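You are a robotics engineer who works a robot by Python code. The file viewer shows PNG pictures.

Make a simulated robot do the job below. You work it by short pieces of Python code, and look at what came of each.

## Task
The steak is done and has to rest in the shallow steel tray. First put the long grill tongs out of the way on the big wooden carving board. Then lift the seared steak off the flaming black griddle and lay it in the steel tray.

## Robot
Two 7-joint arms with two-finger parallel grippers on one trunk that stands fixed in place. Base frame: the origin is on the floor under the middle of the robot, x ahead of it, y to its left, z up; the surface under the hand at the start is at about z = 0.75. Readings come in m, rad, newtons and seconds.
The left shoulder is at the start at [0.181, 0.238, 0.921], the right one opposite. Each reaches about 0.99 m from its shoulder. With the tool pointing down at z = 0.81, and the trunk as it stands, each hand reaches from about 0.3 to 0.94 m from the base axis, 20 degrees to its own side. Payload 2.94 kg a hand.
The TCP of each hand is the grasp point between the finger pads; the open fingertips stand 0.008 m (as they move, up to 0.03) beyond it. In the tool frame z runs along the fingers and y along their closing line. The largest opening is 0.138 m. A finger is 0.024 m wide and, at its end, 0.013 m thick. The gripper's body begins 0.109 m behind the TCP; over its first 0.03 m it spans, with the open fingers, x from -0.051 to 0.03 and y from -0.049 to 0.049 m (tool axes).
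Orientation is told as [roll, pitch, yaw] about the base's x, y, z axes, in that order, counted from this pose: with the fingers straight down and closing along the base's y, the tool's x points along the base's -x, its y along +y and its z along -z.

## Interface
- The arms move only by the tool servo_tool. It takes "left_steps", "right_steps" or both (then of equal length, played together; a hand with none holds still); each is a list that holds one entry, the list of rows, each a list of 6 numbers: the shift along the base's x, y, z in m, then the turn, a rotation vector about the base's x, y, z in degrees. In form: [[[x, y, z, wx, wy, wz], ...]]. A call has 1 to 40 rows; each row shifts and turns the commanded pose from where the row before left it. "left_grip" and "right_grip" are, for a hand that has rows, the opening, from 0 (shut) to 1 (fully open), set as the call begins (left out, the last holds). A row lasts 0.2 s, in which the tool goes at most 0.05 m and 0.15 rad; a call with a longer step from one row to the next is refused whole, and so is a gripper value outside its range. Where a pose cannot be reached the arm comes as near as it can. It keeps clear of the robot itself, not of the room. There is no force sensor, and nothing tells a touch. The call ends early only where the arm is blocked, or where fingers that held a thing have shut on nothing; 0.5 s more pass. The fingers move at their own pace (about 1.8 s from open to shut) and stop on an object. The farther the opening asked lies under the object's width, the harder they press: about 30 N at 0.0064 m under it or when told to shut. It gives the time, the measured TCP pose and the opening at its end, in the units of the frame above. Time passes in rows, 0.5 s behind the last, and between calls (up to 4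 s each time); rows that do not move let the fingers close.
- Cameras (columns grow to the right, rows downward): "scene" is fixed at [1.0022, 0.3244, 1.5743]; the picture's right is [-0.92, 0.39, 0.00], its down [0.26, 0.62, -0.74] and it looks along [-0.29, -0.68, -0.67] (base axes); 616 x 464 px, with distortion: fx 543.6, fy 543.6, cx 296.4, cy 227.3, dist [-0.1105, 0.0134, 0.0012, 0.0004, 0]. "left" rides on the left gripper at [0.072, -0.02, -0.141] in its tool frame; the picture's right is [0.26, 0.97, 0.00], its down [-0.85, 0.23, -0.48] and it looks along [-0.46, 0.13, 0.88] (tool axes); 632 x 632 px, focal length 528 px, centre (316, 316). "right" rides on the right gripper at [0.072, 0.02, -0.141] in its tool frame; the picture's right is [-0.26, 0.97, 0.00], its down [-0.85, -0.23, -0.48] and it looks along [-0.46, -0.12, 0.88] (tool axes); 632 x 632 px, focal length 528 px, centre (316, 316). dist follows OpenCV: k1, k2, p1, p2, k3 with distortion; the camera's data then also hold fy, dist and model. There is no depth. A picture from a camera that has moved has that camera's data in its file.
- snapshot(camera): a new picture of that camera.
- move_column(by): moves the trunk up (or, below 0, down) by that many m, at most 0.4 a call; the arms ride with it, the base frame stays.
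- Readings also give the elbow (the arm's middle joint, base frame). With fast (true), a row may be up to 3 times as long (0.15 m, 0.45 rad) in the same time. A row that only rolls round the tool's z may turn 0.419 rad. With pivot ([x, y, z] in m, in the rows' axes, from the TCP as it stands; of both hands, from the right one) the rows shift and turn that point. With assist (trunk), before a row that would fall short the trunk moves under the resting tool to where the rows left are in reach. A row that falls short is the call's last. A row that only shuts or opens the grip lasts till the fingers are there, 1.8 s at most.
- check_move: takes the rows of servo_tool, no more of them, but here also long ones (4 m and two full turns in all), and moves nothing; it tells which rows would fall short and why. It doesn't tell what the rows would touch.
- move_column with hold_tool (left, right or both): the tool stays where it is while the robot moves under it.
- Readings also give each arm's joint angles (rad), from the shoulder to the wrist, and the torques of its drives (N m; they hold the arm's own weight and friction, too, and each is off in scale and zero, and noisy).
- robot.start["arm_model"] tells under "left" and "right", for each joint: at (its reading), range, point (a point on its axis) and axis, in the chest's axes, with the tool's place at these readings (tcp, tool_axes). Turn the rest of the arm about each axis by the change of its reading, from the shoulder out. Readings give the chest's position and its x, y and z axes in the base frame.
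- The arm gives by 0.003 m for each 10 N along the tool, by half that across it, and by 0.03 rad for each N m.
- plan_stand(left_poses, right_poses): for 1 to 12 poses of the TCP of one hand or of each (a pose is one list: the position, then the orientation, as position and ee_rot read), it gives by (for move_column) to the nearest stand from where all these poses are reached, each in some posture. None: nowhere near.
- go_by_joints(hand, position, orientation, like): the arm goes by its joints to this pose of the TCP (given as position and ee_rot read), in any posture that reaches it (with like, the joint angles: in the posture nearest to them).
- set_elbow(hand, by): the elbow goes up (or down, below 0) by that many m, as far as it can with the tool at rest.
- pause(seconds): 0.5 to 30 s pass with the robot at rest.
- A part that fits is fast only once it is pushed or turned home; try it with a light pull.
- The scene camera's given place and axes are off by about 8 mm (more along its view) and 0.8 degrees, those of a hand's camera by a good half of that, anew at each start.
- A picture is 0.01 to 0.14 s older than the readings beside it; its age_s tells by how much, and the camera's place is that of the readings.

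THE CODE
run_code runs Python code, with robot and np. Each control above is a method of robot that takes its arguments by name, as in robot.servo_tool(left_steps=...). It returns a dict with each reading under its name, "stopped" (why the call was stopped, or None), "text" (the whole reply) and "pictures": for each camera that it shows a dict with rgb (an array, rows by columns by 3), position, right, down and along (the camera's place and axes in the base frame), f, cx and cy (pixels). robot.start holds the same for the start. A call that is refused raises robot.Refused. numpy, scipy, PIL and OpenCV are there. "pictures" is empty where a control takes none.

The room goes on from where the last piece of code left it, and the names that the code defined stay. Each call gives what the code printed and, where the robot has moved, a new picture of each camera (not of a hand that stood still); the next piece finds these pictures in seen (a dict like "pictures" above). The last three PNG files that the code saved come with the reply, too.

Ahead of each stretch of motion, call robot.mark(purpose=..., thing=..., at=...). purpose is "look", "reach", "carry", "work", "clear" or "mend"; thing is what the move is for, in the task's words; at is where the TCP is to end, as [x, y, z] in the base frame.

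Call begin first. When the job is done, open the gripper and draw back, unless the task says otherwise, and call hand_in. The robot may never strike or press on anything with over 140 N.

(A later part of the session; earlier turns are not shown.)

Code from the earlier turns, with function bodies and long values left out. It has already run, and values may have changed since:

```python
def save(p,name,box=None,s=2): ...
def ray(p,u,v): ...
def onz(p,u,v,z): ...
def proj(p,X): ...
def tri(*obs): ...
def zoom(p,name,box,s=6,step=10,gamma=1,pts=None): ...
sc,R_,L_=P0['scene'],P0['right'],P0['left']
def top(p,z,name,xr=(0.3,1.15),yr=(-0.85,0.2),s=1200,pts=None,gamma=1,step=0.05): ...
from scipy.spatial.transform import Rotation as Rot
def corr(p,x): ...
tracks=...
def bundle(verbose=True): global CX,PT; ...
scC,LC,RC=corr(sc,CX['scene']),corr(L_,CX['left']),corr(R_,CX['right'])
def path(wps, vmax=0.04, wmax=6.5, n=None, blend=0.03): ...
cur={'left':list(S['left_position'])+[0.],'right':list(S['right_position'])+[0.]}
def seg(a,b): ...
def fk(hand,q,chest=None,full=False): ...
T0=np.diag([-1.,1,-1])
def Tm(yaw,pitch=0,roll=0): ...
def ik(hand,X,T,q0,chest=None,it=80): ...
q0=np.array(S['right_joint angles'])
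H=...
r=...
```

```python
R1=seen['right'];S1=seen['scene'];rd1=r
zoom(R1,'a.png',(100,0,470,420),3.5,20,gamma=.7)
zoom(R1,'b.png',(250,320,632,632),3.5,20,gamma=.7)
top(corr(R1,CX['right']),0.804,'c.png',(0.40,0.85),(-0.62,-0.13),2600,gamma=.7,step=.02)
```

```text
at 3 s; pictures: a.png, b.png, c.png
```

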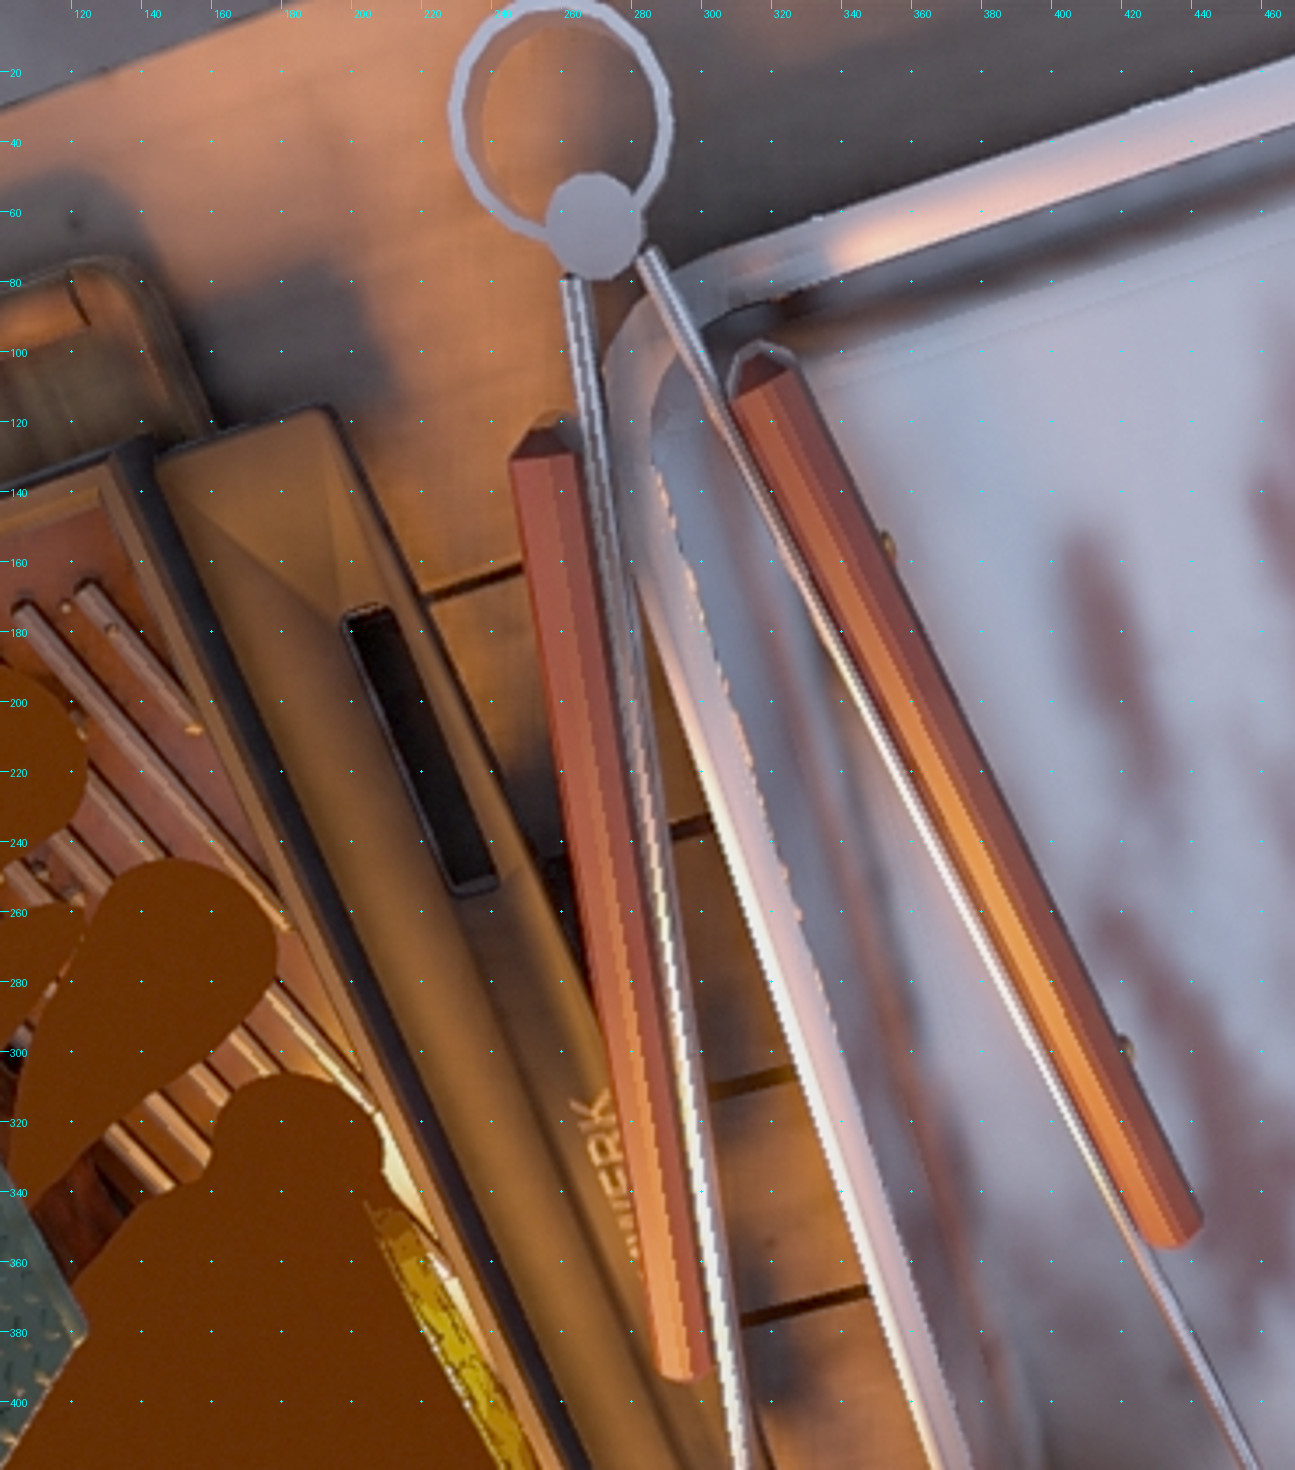

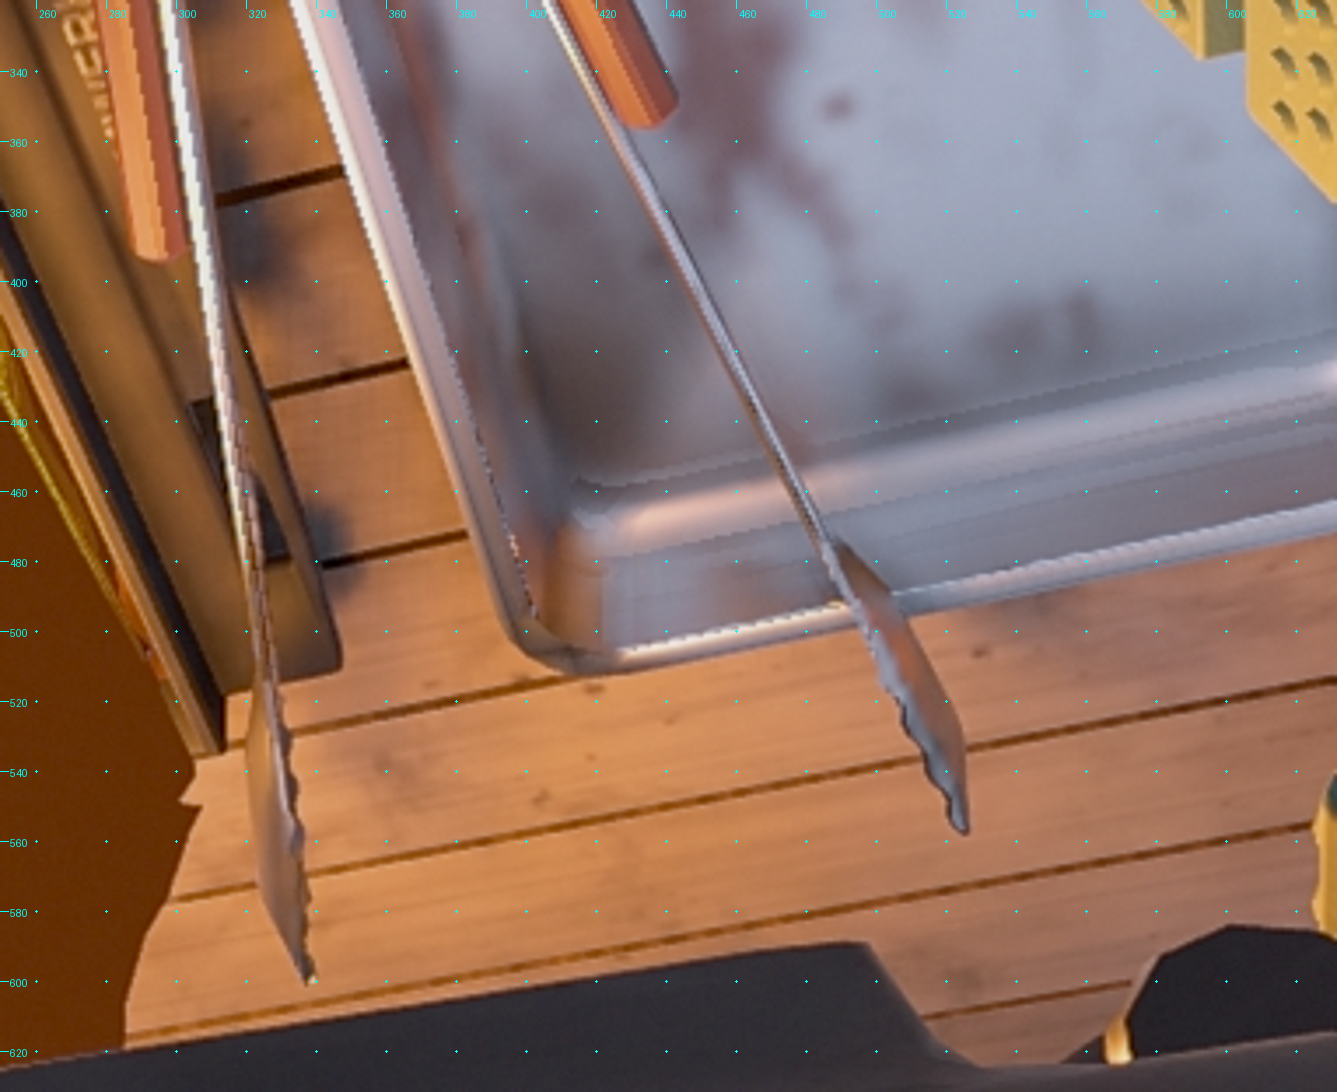

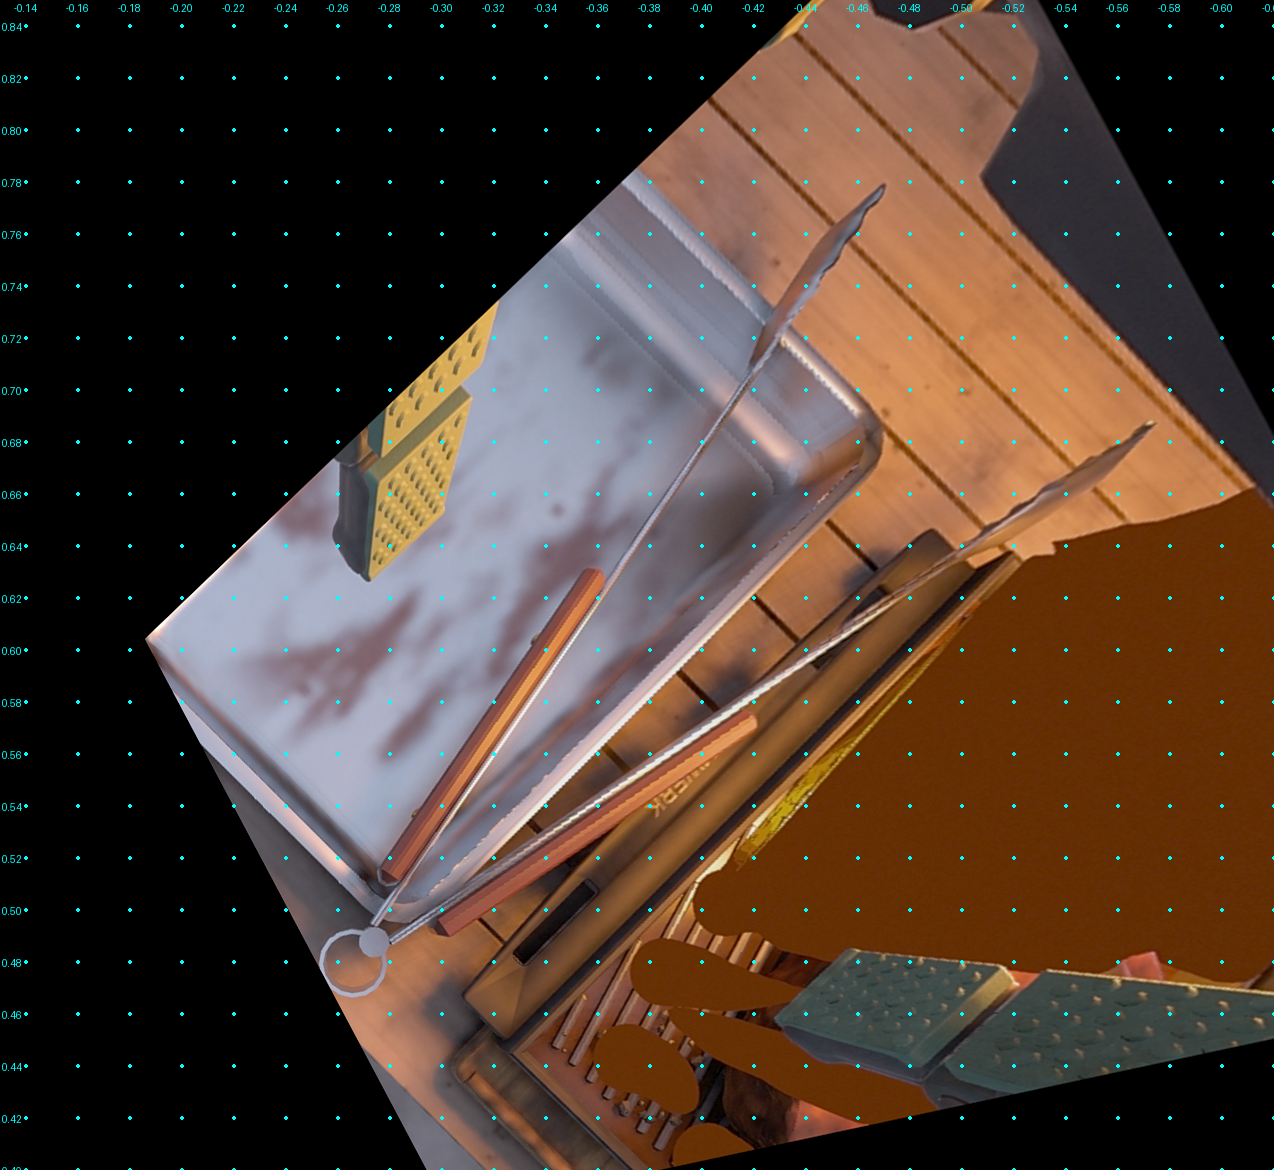

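```python
tracks['woodend'].append(('right',R1,(434,356)))
tracks['grid_c'].append(('right',R1,(138,127)))
tracks.update({'hinge':[('scene',sc,(408.5,256.3)),('right',R1,(269,64))],
'ring':[('scene',sc,(414,258.5)),('right',R1,(260,33))],
'fwend':[('scene',sc,(338,219.5)),('right',R1,(294,394))],
'fwbeg':[('scene',sc,(400,246.5)),('right',R1,(255,130))],
'nwbeg':[('scene',sc,(396,257.3)),('right',R1,(316,110))],
'ntip':[('scene',sc,(239,231)),('right',R1,(525,557))],
'ftip':[('scene',sc,(266,191)),('right',R1,(338,600))],
'riv1':[('scene',sc,(338,255.3)),('right',R1,(422,299))],
'riv2':[('scene',sc,(380.3,261.3)),('right',R1,(353,155))],
'ledge1':[('right',R_,(610,120)),('right',R1,(194,115))],
'ledge2':[('scene',sc,(281,214)),('right',R1,(347,510))],
'K':[('right',R_,(511,250)),('right',R1,(272,311))],
'ridge':[('right',R_,(549,105)),('right',R1,(124,167))],
'ridge2':[('right',R_,(537,139)),('right',R1,(156,208))],
'ridge3':[('right',R_,(539,97)),('right',R1,(106,172))],
'trayc':[('scene',sc,(269,225.5)),('right',R1,(405,509))],
})
bundle()
scC,LC,RC,R1C=corr(sc,CX['scene']),corr(L_,CX['left']),corr(R_,CX['right']),corr(R1,CX['right'])
```

```text
{'scene': array([ 0.0021,  0.0094,  0.0083, -0.0004,  0.0144, -0.0007]), 'left': array([ 0.0007, -0.0028, -0.0005, -0.0008, -0.004 ,  0.0051]), 'right': array([ 0.0005, -0.0002,  0.0045,  0.0049, -0.0037, -0.0069])}
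[('scene', [0.4, 0.6]), ('scene', [0.1, 0.9]), ('scene', [-1.4, -0.6]), ('scene', [-0.3, -0.4]), ('scene', [-0.4, -0.2]), ('scene', [-0.0, -0.6]), ('left', [1.2, 0.1]), ('left', [-0.5, -0.4]), ('left', [0.3, -2.2]), ('left', [-0.7, 1.0]), ('right', [-0.2, -1.6]), ('right', [0.6, 1.5]), ('right', [-1.1, -1.9]), ('right', [-0.5, -0.0])]
groove_o [ 0.6227 -0.1101  0.8034] [[-0.2, -0.2], [0.4, -0.1]]
groove_i [ 0.6363 -0.1095  0.804 ] [[-0.0, -0.0], [0.1, -0.0]]
knot [ 0.5305 -0.1854  0.7521] [[-0.2, -0.2], [0.4, -0.1]]
groove_f [ 0.9351 -0.4226  0.8027] [[-0.0, -0.0], [0.1, -0.1]]
woodend [ 0.6301 -0.3609  0.803 ] [[0.8, -0.7], [-1.8, -0.6], [1.7, -0.2]]
k1 [ 0.8972 -0.1685  0.8023] [[0.0, 0.1], [-0.1, 0.0]]
k2 [ 0.9418 -0.1919  0.8025] [[0.1, 0.1], [-0.3, 0.1]]
k3 [ 0.6985 -0.0232  0.8027] [[0.1, 0.1], [-0.3, 0.1]]
k4 [ 0.7878 -0.2141  0.8027] [[0.1, 0.2], [-0.4, 0.1]]
grid_c [ 0.4425 -0.3295  0.7846] [[-1.0, 0.8], [0.6, 0.4], [-1.1, -0.0]]
hinge [ 0.487  -0.2745  0.7969] [[0.4, 0.1], [0.1, 0.2]]
ring [ 0.4785 -0.2658  0.7953] [[0.7, 0.1], [0.2, 0.4]]
fwend [ 0.5728 -0.4186  0.8063] [[0.0, 0.1], [-0.0, 0.1]]
fwbeg [ 0.4932 -0.3005  0.8035] [[-0.2, -0.1], [-0.0, -0.2]]
nwbeg [ 0.5134 -0.2811  0.7988] [[-0.1, -0.0], [-0.0, -0.1]]
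ntip [ 0.7751 -0.4669  0.8047] [[0.1, 0.2], [-0.1, 0.2]]
ftip [ 0.6799 -0.5597  0.8123] [[-0.0, -0.1], [0.0, -0.1]]
riv1 [ 0.6109 -0.3407  0.7875] [[-0.0, -0.0], [-0.0, -0.0]]
riv2 [ 0.5395 -0.2922  0.7865] [[0.7, 0.3], [0.1, 0.6]]
ledge1 [ 0.4627 -0.3141  0.7731] [[-0.2, 0.7], [-0.3, -0.4]]
ledge2 [ 0.663  -0.5141  0.7752] [[0.1, 0.2], [-0.1, 0.2]]
K [ 0.5439 -0.3929  0.7751] [[0.1, -0.6], [0.3, 0.3]]
ridge [ 0.4404 -0.3554  0.7717] [[0.2, -0.7], [0.3, 0.4]]
ridge2 [ 0.4624 -0.3667  0.7745] [[-0.2, 0.9], [-0.4, -0.5]]
ridge3 [ 0.433  -0.3622  0.7721] [[0.2, -0.6], [0.3, 0.4]]
trayc [ 0.7002 -0.4936  0.7736] [[-0.2, -0.6], [0.2, -0.7]]
at 3 s; pictures: none, as the robot has not moved
```

```python
cur['right']=[0.535,-0.32,0.91,-47.]
def go(wps,grip=None,extra=0,**kw):
    global last
    rows=path([cur['right']]+wps,**kw)+[[0.]*6]*extra
    a=dict(right_steps=[rows])
    if grip is not None: a['right_grip']=float(grip)
    last=robot.servo_tool(**a); cur['right']=list(wps[-1]); show(last); return last
def show(r):
    print('stopped',r['stopped'],{k:v for k,v in r.items() if k.startswith('right') or k in('time_s','chest position')})
G=[0.5778,-0.3647,0.809,-44.8]
robot.mark(purpose='reach',thing='long grill tongs',at=G[:3])
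r=go([[G[0],G[1],0.86,G[3]],G],grip=0.10/0.138,vmax=0.025)
```

```text
stopped None {'time_s': 5.1, 'right_position': [0.5786, -0.3647, 0.8095], 'right_ee_rot': [0.0, -0.002, -0.785], 'right_finger_gap': 0.1, 'right_joint angles': [1.789, 1.742, -1.012, 2.192, 1.976, -1.691, 1.723], 'right_joint torques': [14.03, 7.39, 10.42, -4.49, -1.14, 0.13, 0.03], 'right_elbow': [0.2997, -0.5818, 1.0131], "right joints allow a turn about the tool's z of": [1.222, -4.712], 'chest position': [0.1352, -0.0006, 0.9007]}
at 5 s; pictures: scene, right
```

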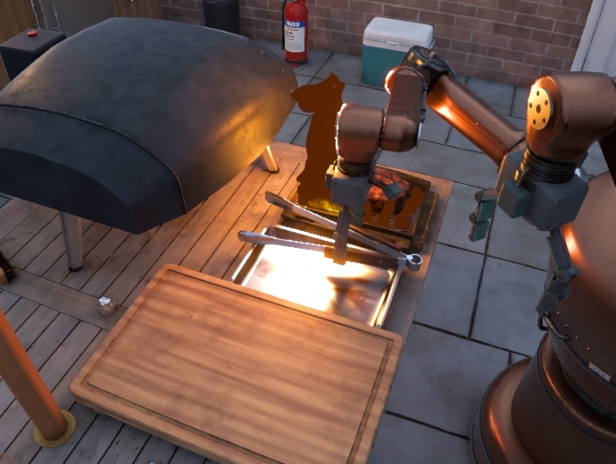

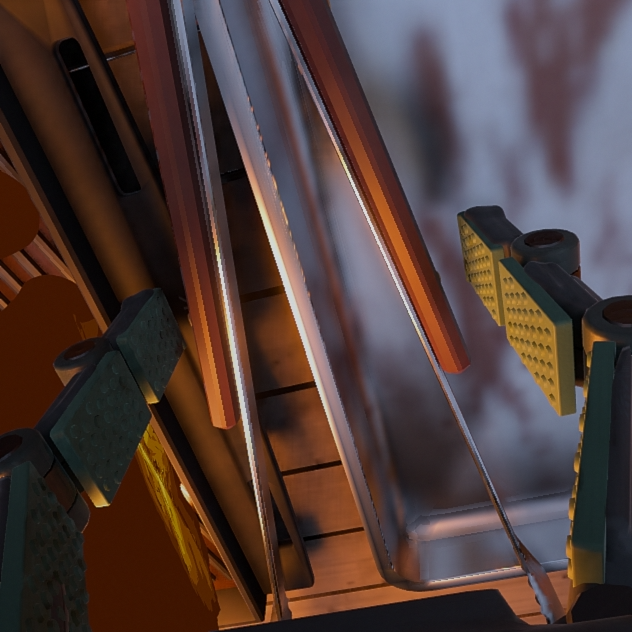

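```python
R2=seen['right'];R2C=corr(R2,CX['right']);rd2=last
def tool(rd): return np.array(rd['right_position']),Rot.from_euler('xyz',rd['right_ee_rot']).as_matrix()@T0
def in_tool(p,rd,uv,axis,val):
    X,T=tool(rd);o,d=ray(p,*uv);o=T.T@(o-X);d=T.T@d
    return o+d*(val-o[axis])/d[axis]
for uv,y in (((161,289),-.05),((184,343),-.05),((458,215),.05),((467,276),.05)): print(in_tool(R2C,rd2,uv,1,y))
print(tri((R2C,223,429),(R1C,294,394),(scC,338,219.5)),tri((R2C,453,374),(R1C,434,356),(scC,324.5,246.5)),tri((R2C,313,584),(R1C,347,510),(scC,281,214)))
print(tri((R2C,141,189),(R1C,241,250)),tri((R2C,79,41),(R1C,211,174)))
```

```text
[ 0.012  -0.05    0.0213]
[-0.0093 -0.05    0.0205]
[0.0107 0.05   0.0253]
[-0.0109  0.05    0.0248]
(array([ 0.5733, -0.4183,  0.8073]), [0.0011, 0.0008, 0.0004]) (array([ 0.6312, -0.3631,  0.8005]), [0.0013, 0.0006, 0.0007]) (array([ 0.6632, -0.5136,  0.7761]), [0.0006, 0.0007, 0.0001])
(array([ 0.5126, -0.3728,  0.7624]), [0.0007, 0.0007]) (array([ 0.4811, -0.338 ,  0.7693]), [0.0, 0.0])
at 5 s; pictures: none, as the robot has not moved
```

```python
last=robot.servo_tool(right_steps=[[[0.]*6]],right_grip=0.0);show(last)
```

```text
stopped None {'time_s': 7.6, 'right_position': [0.5782, -0.365, 0.8103], 'right_ee_rot': [-0.004, -0.001, -0.781], 'right_finger_gap': 0.0298, 'right_joint angles': [1.789, 1.74, -1.009, 2.19, 1.979, -1.698, 1.719], 'right_joint torques': [14.27, 5.68, 10.3, -4.99, -0.86, 0.38, -0.02], 'right_elbow': [0.2981, -0.5834, 1.013], "right joints allow a turn about the tool's z of": [1.222, -4.712], 'chest position': [0.1351, -0.0005, 0.9007]}
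at 8 s; pictures: scene, right
```

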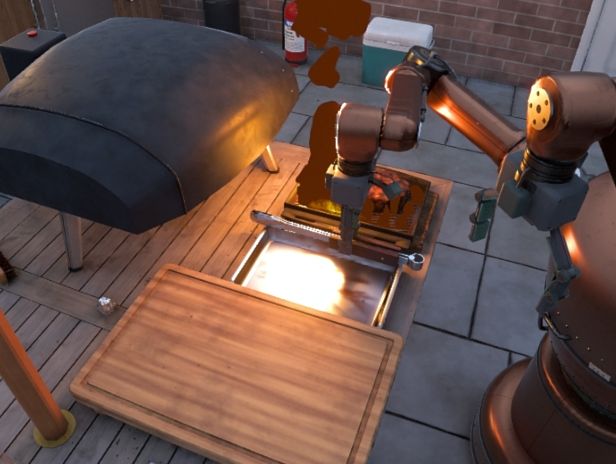

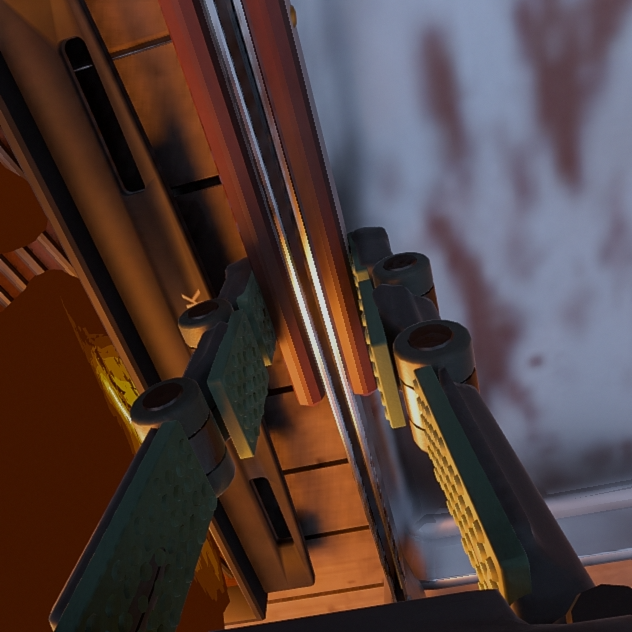

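```python
R3=seen['right'];S3=seen['scene'];rd3=last
B=[0.836,-0.160,0.838,-44.8]
wps=[[G[0],G[1],0.885,G[3]],[B[0],B[1],0.885,B[3]],[B[0],B[1],0.858,B[3]]]
rows=path([cur['right']]+wps,vmax=0.03,blend=0.035)
c=robot.check_move(right_steps=[rows+[[0,0,-.025,0,0,0],[0,0,.07,0,0,0]]])['text'];print(c)
if 'every row' in c:
    robot.mark(purpose='carry',thing='long grill tongs',at=B[:3])
    r=go(wps,vmax=0.03,blend=0.035)
```

```text
every row is in reach
stopped None {'time_s': 12.4, 'right_position': [0.835, -0.1611, 0.8574], 'right_ee_rot': [-0.002, 0.0, -0.783], 'right_finger_gap': 0.0298, 'right_joint angles': [2.164, 0.805, -1.312, 1.077, 1.792, -1.799, 1.562], 'right_joint torques': [31.63, 7.71, 10.34, -3.34, -1.1, -0.07, 0.01], 'right_elbow': [0.5318, -0.3253, 1.0283], "right joints allow a turn about the tool's z of": [1.396, -4.538], 'chest position': [0.1348, 0.0001, 0.9011]}
at 12 s; pictures: scene, right
```

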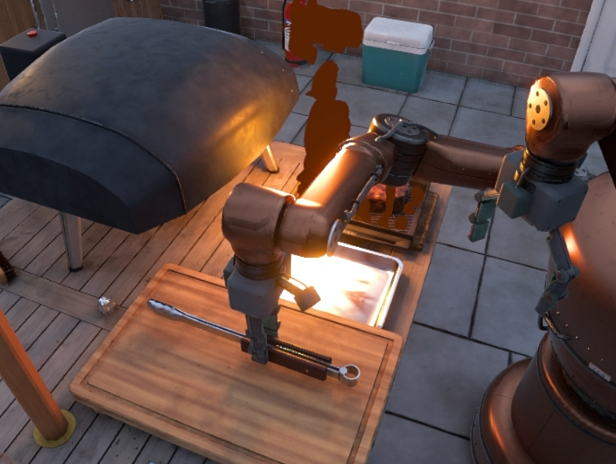

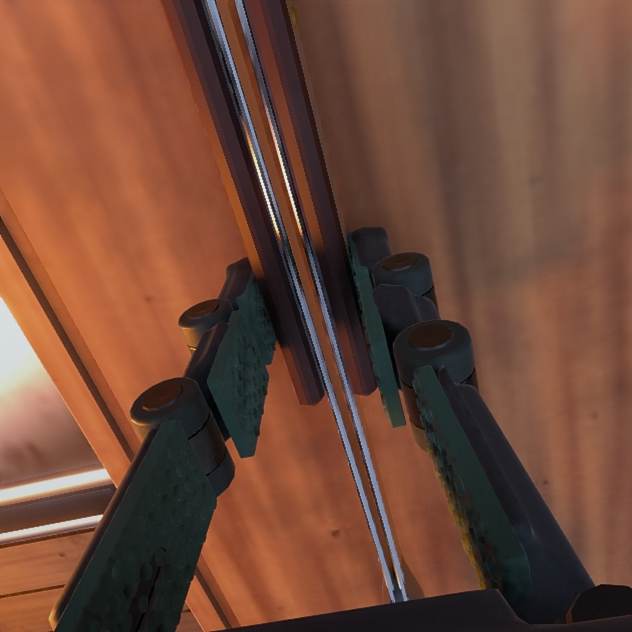

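```python
R4=seen['right'];S4=seen['scene'];rd4=last;R4C=corr(R4,CX['right']);S4C=corr(S4,CX['scene'])
for uv in ((311,405),(367,393)): print(in_tool(R4C,rd4,uv,0,-.034))
print('rivet',in_tool(R4C,rd4,(293,14),0,0.128-0.0497))
zoom(S4,'a.png',(130,270,400,410),5)
zoom(S3,'b.png',(230,190,440,290),6)
for uv in ((350,372),(150,300)): print(in_tool(S4C,rd4,uv,1,0))
for uv in ((416,258),(253,211)): print(in_tool(scC,rd3,uv,1,0))
print(tri((R4C,336,534),(scC,190.5,316)),tri((R4C,150,298),(scC,280,325),(LC,24,428)),tri((R4C,595,415),(scC,198,364.5),(LC,47,549)))
```

```text
[-0.034  -0.0094  0.0034]
[-0.034   0.0097  0.0036]
rivet [0.0783 0.0148 0.0438]
[0.1417 0.     0.015 ]
[-0.2123  0.      0.0023]
[0.1428 0.     0.0126]
[-0.2105  0.      0.0038]
(array([ 0.9259, -0.2945,  0.8021]), [0.0, 0.0]) (array([ 0.7877, -0.2138,  0.8026]), [0.0008, 0.0007, 0.0]) (array([ 0.947 , -0.1752,  0.8185]), [0.0258, 0.0063, 0.0221])
at 12 s; pictures: a.png, b.png
```

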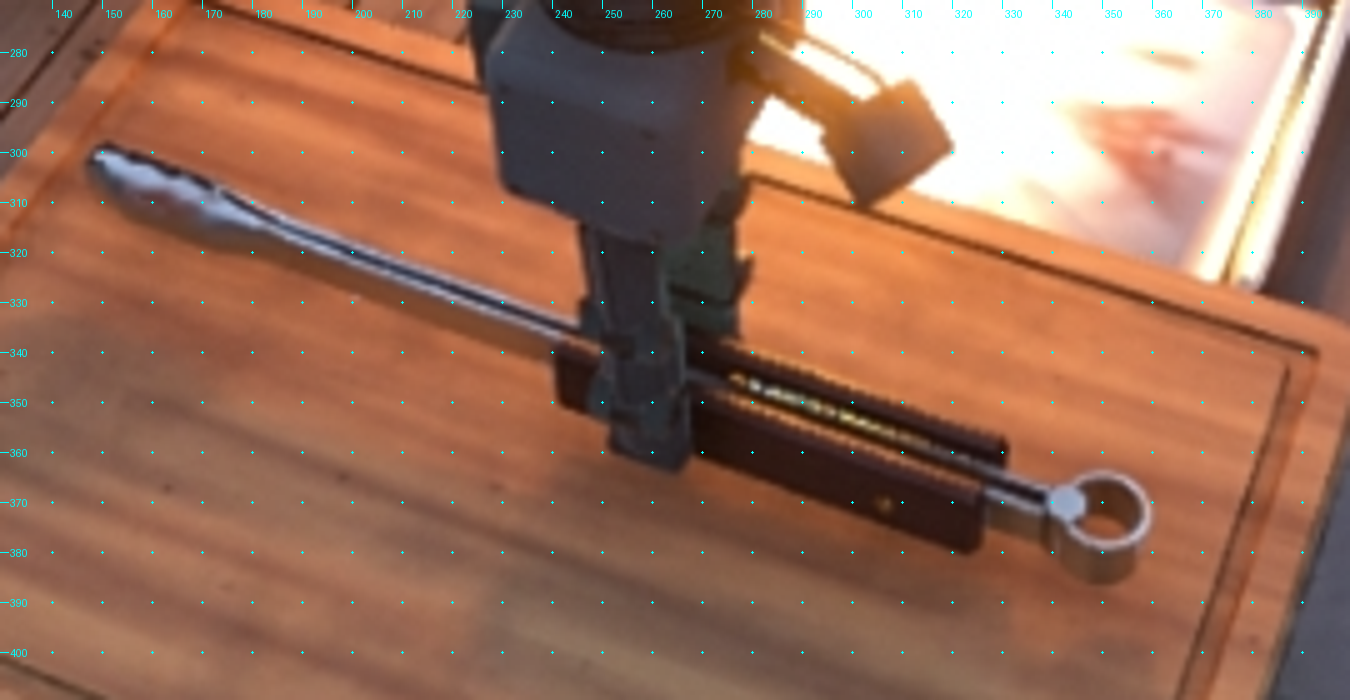

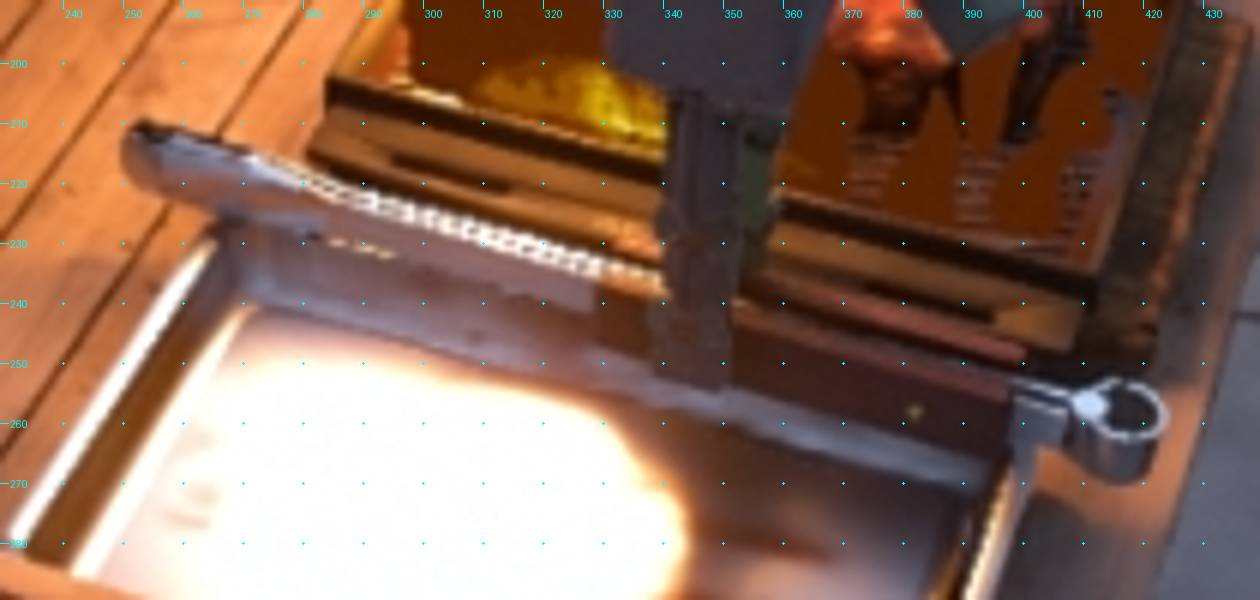

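```python
r=go([[B[0],B[1],0.838,B[3]]],n=4)
robot.mark(purpose='clear',thing='long grill tongs',at=[B[0],B[1],0.90])
last=robot.servo_tool(right_steps=[[[0.]*6]],right_grip=0.115/0.138);show(last)
top(RC,0.803,'a.png',(0.30,0.62),(-0.68,-0.30),3000,gamma=.7,step=.02)
top(scC,0.803,'b.png',(0.30,0.62),(-0.68,-0.30),3000,gamma=.7,step=.02)
```

```text
stopped None {'time_s': 13.6, 'right_position': [0.8359, -0.1595, 0.8395], 'right_ee_rot': [-0.002, 0.006, -0.785], 'right_finger_gap': 0.0298, 'right_joint angles': [2.136, 0.81, -1.311, 1.101, 1.787, -1.777, 1.574], 'right_joint torques': [30.05, 6.99, 9.21, -2.39, -1.09, 0.04, 0.07], 'right_elbow': [0.5312, -0.3315, 1.0188], "right joints allow a turn about the tool's z of": [1.396, -4.538], 'chest position': [0.1346, 0.0001, 0.9012]}
stopped None {'time_s': 15.2, 'right_position': [0.8362, -0.1597, 0.8392], 'right_ee_rot': [-0.004, 0.003, -0.785], 'right_finger_gap': 0.115, 'right_joint angles': [2.135, 0.812, -1.311, 1.11, 1.782, -1.773, 1.58], 'right_joint torques': [29.97, 7.38, 9.65, -2.7, -1.02, 0.03, 0.04], 'right_elbow': [0.5323, -0.3293, 1.0209], "right joints allow a turn about the tool's z of": [1.396, -4.538], 'chest position': [0.1346, 0.0001, 0.9011]}
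at 15 s; pictures: scene, right, a.png, b.png
```

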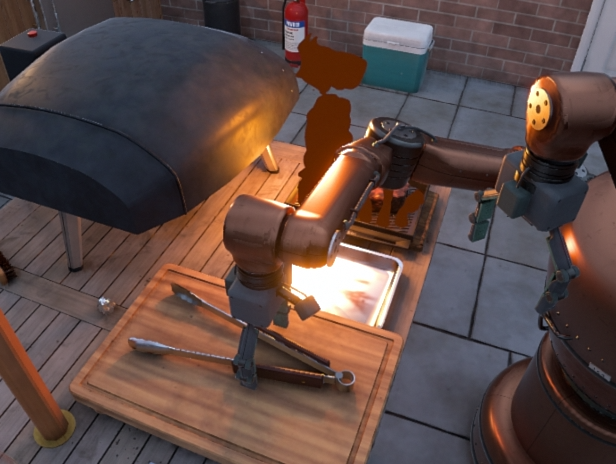

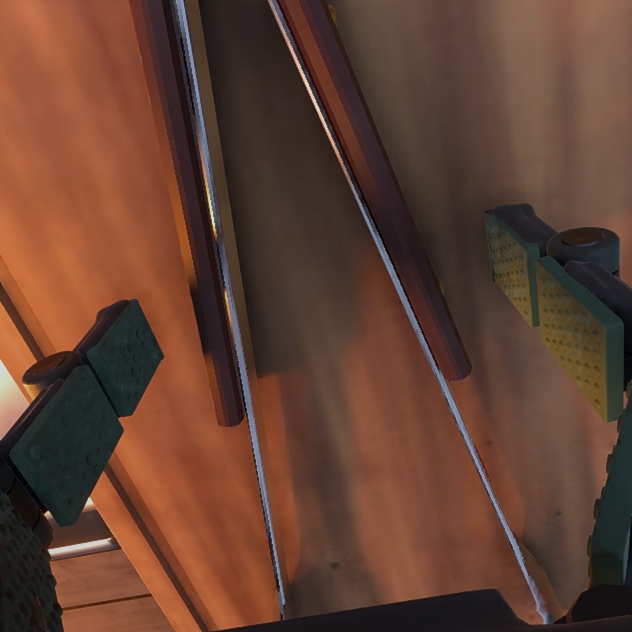

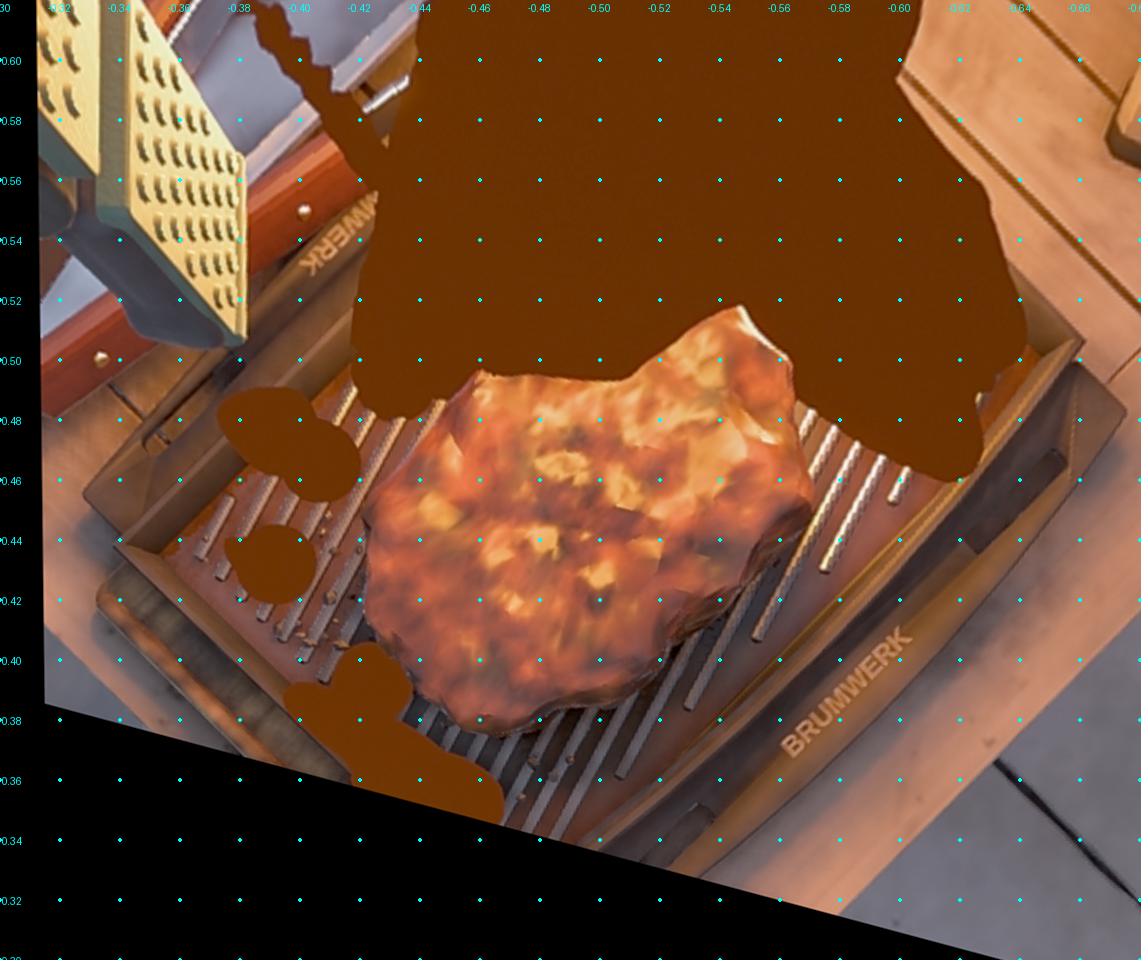

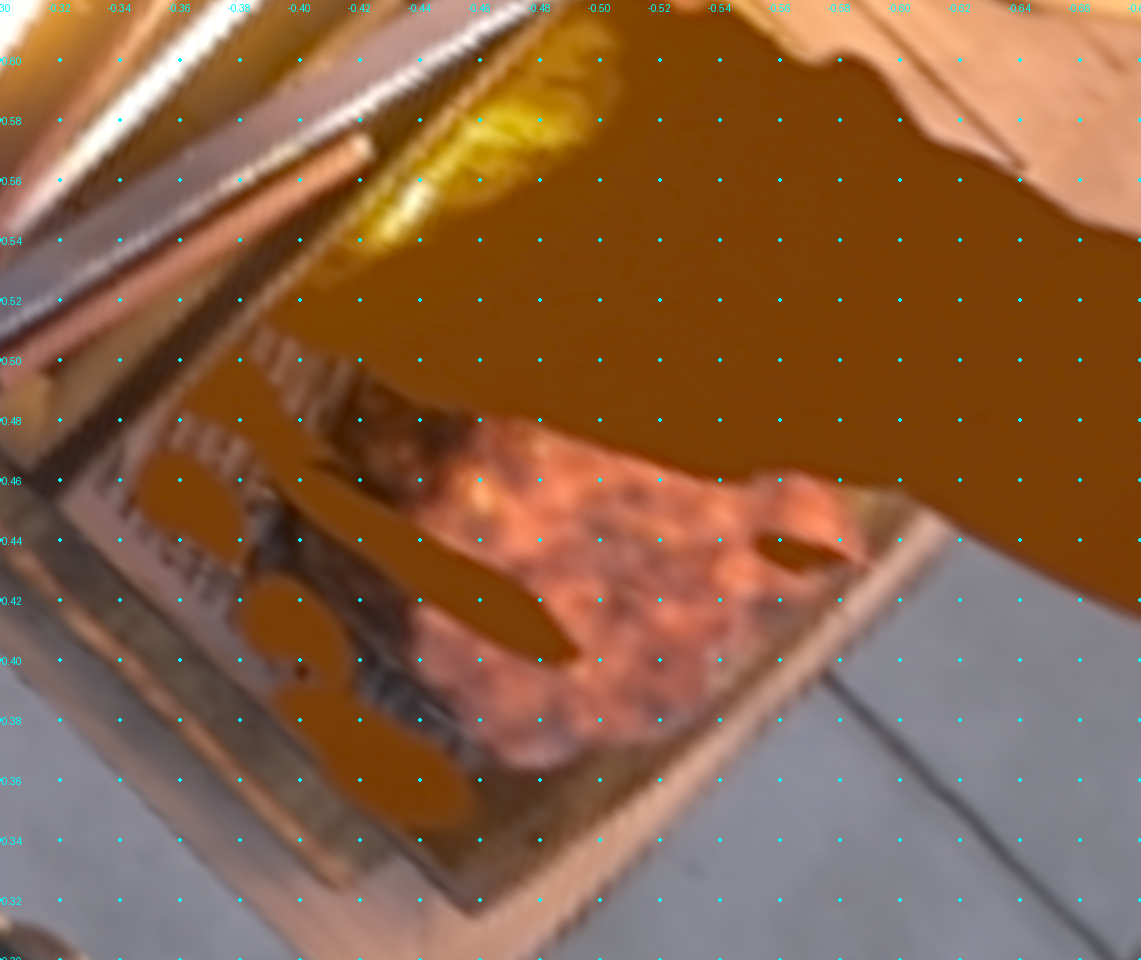

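```python
top(RC,0.82,'a.png',(0.34,0.56),(-0.62,-0.38),4000,gamma=.7,step=.02)
top(scC,0.82,'b.png',(0.34,0.56),(-0.62,-0.38),4000,gamma=.7,step=.02)
out=[(402,51),(380,54),(356,74),(330,86),(312,112),(310,128),(290,147),(282,170),(266,193),(265,207),(285,240),(293,264),(321,279),(428,224),(440,208),(470,150),(466,135),(463,95),(435,65),(418,58)]
for z in (0.81,0.82):
    O=np.array([onz(RC,*uv,z) for uv in out])
    for yaw in range(-70,-25,5):
        a=np.radians(yaw);u=np.array([np.cos(a),np.sin(a),0]);n=np.array([-np.sin(a),np.cos(a),0])
        c=u*((O@u).max()+(O@u).min())/2+n*((O@n).max()+(O@n).min())/2
        print(z,yaw,round(np.ptp(O@u),3),round(np.ptp(O@n),3),c)
top(corr(seen['scene'],CX['scene']),0.775,'c.png',(0.40,1.15),(-0.62,0.1),1500,gamma=1)
```

```text
0.81 -70 0.16 0.117 [ 0.4439 -0.4966  0.    ]
0.81 -65 0.162 0.117 [ 0.4456 -0.4969  0.    ]
0.81 -60 0.163 0.116 [ 0.4473 -0.497   0.    ]
0.81 -55 0.164 0.115 [ 0.4488 -0.4965  0.    ]
0.81 -50 0.165 0.113 [ 0.4494 -0.4952  0.    ]
0.81 -45 0.164 0.113 [ 0.449  -0.4948  0.    ]
0.81 -40 0.165 0.117 [ 0.4484 -0.4961  0.    ]
0.81 -35 0.164 0.121 [ 0.4483 -0.4972  0.    ]
0.81 -30 0.164 0.128 [ 0.4482 -0.4966  0.    ]
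0.82 -70 0.156 0.114 [ 0.4415 -0.4968  0.    ]
0.82 -65 0.158 0.114 [ 0.4431 -0.4971  0.    ]
0.82 -60 0.159 0.113 [ 0.4448 -0.4972  0.    ]
0.82 -55 0.159 0.112 [ 0.4462 -0.4967  0.    ]
0.82 -50 0.16 0.11 [ 0.4469 -0.4955  0.    ]
0.82 -45 0.16 0.11 [ 0.4464 -0.4951  0.    ]
0.82 -40 0.16 0.114 [ 0.4459 -0.4963  0.    ]
0.82 -35 0.159 0.118 [ 0.4458 -0.4974  0.    ]
0.82 -30 0.159 0.124 [ 0.4457 -0.4968  0.    ]
at 15 s; pictures: a.png, b.png, c.png
```

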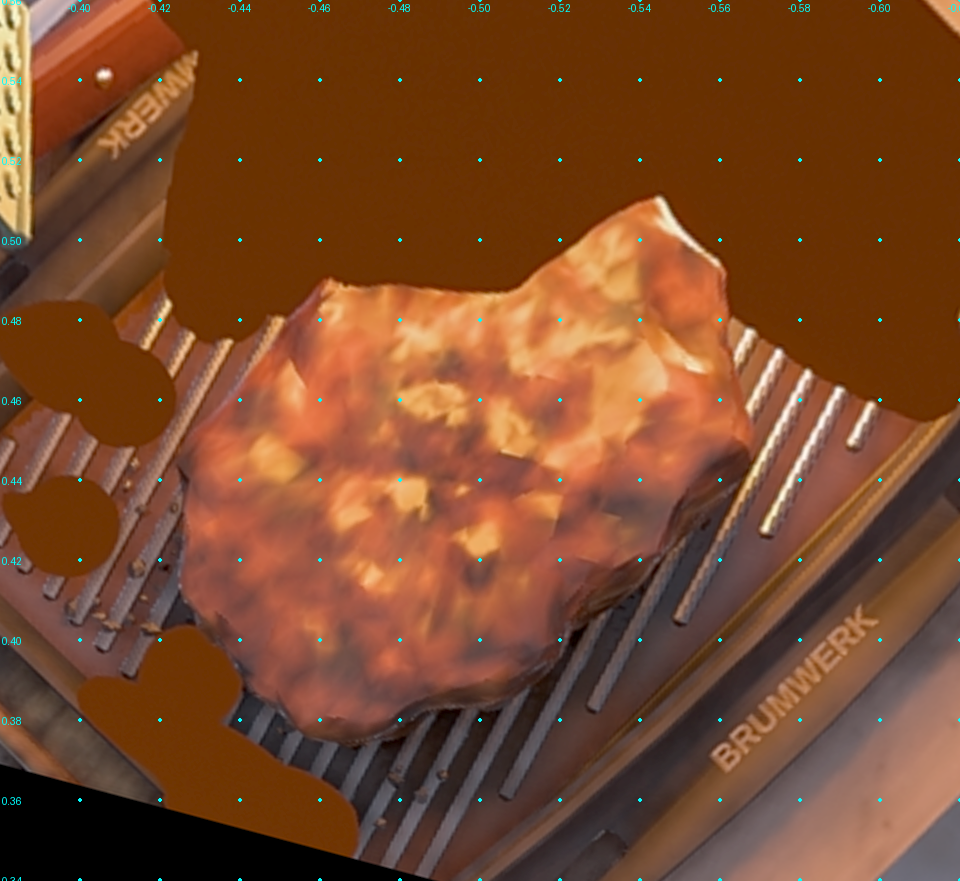

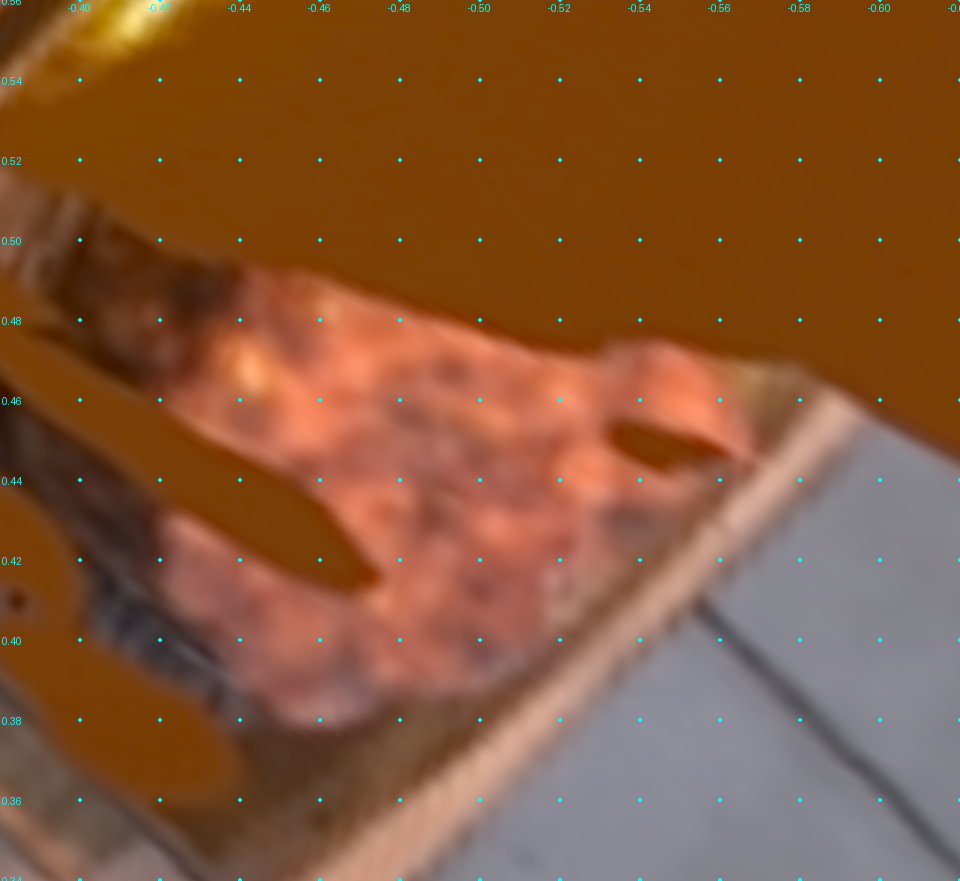

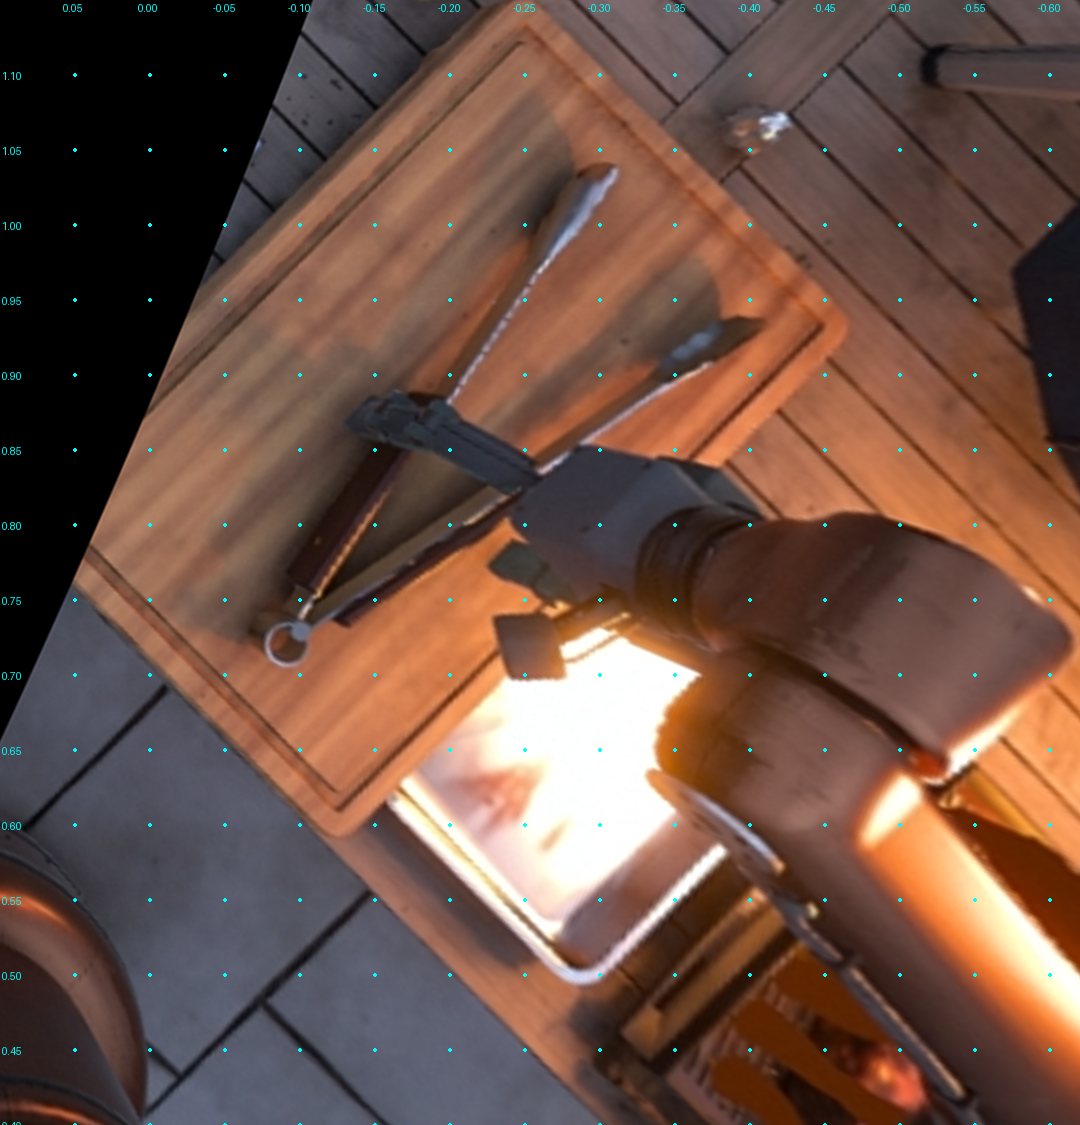

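```python
wps=[[B[0],B[1],0.90,B[3]],[0.48,-0.37,0.905,-46.5],[0.444,-0.492,0.885,-47]]
rows=path([cur['right']]+wps,vmax=0.042,blend=0.06)
c=robot.check_move(right_steps=[rows+[[0.003,-.003,-.09,0,0,0],[0,0,.07,0,0,0],[.21,.17,0,0,0,0],[0,0,-.09,0,0,0],[0,0,.15,0,0,0]]])['text'];print(c)
if 'every row' in c:
    robot.mark(purpose='reach',thing='seared steak',at=[0.447,-0.495,0.797])
    r=go(wps,grip=1,vmax=0.042,blend=0.06)
```

```text
every row is in reach
stopped None {'time_s': 19.2, 'right_position': [0.4424, -0.4908, 0.8868], 'right_ee_rot': [0.0, 0.002, -0.815], 'right_finger_gap': 0.1375, 'right_joint angles': [2.175, 2.204, -1.211, 2.231, 2.152, -1.922, 1.429], 'right_joint torques': [4.68, -2.16, 9.61, -5.45, -1.03, -0.04, 0.0], 'right_elbow': [0.1301, -0.597, 1.0081], "right joints allow a turn about the tool's z of": [1.571, -4.363], 'chest position': [0.1355, -0.0008, 0.8992]}
at 19 s; pictures: scene, right
```

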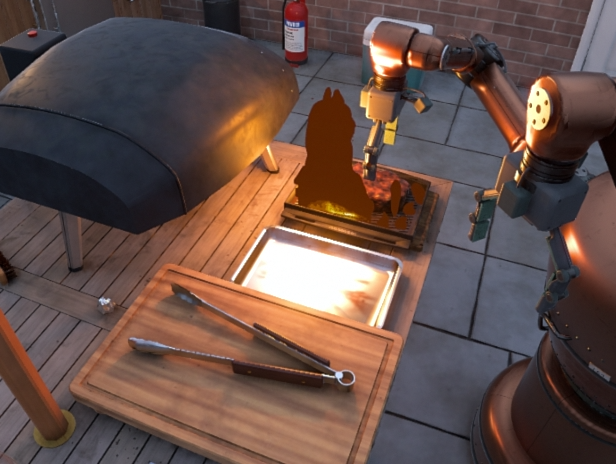

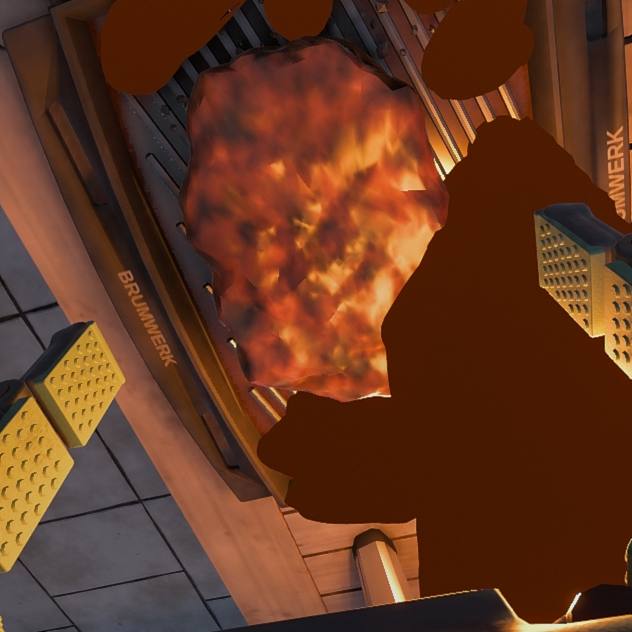

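```python
R5=robot.snapshot(camera='right')['pictures']['right'];S5=seen['scene'];rd5=last;R5C=corr(R5,CX['right'])
print(R5['position'],seen['right']['position'])
def fingers(c,yaw,g=0.138,z=0.817):
    a=np.radians(yaw);u=np.array([np.cos(a),np.sin(a),0]);n=np.array([-np.sin(a),np.cos(a),0]);c=np.array([c[0],c[1],z])
    return [c+sg*(g/2+t)*n+w*u for sg in(-1,1) for t in(0,.013) for w in(-.012,.012)]+[c]
F=fingers([0.447,-0.495],-47)
top(R5C,0.815,'a.png',(0.33,0.56),(-0.62,-0.37),4000,gamma=.7,step=.02,pts=F)
top(RC,0.815,'b.png',(0.33,0.56),(-0.62,-0.37),4000,gamma=.7,step=.02,pts=F)
top(R5C,0.785,'c.png',(0.33,0.56),(-0.62,-0.37),4000,gamma=.7,step=.02,pts=F)
```

```text
[ 0.4061 -0.4247  1.0291] [ 0.4061 -0.4247  1.0291]
at 19 s; pictures: a.png, b.png, c.png
```

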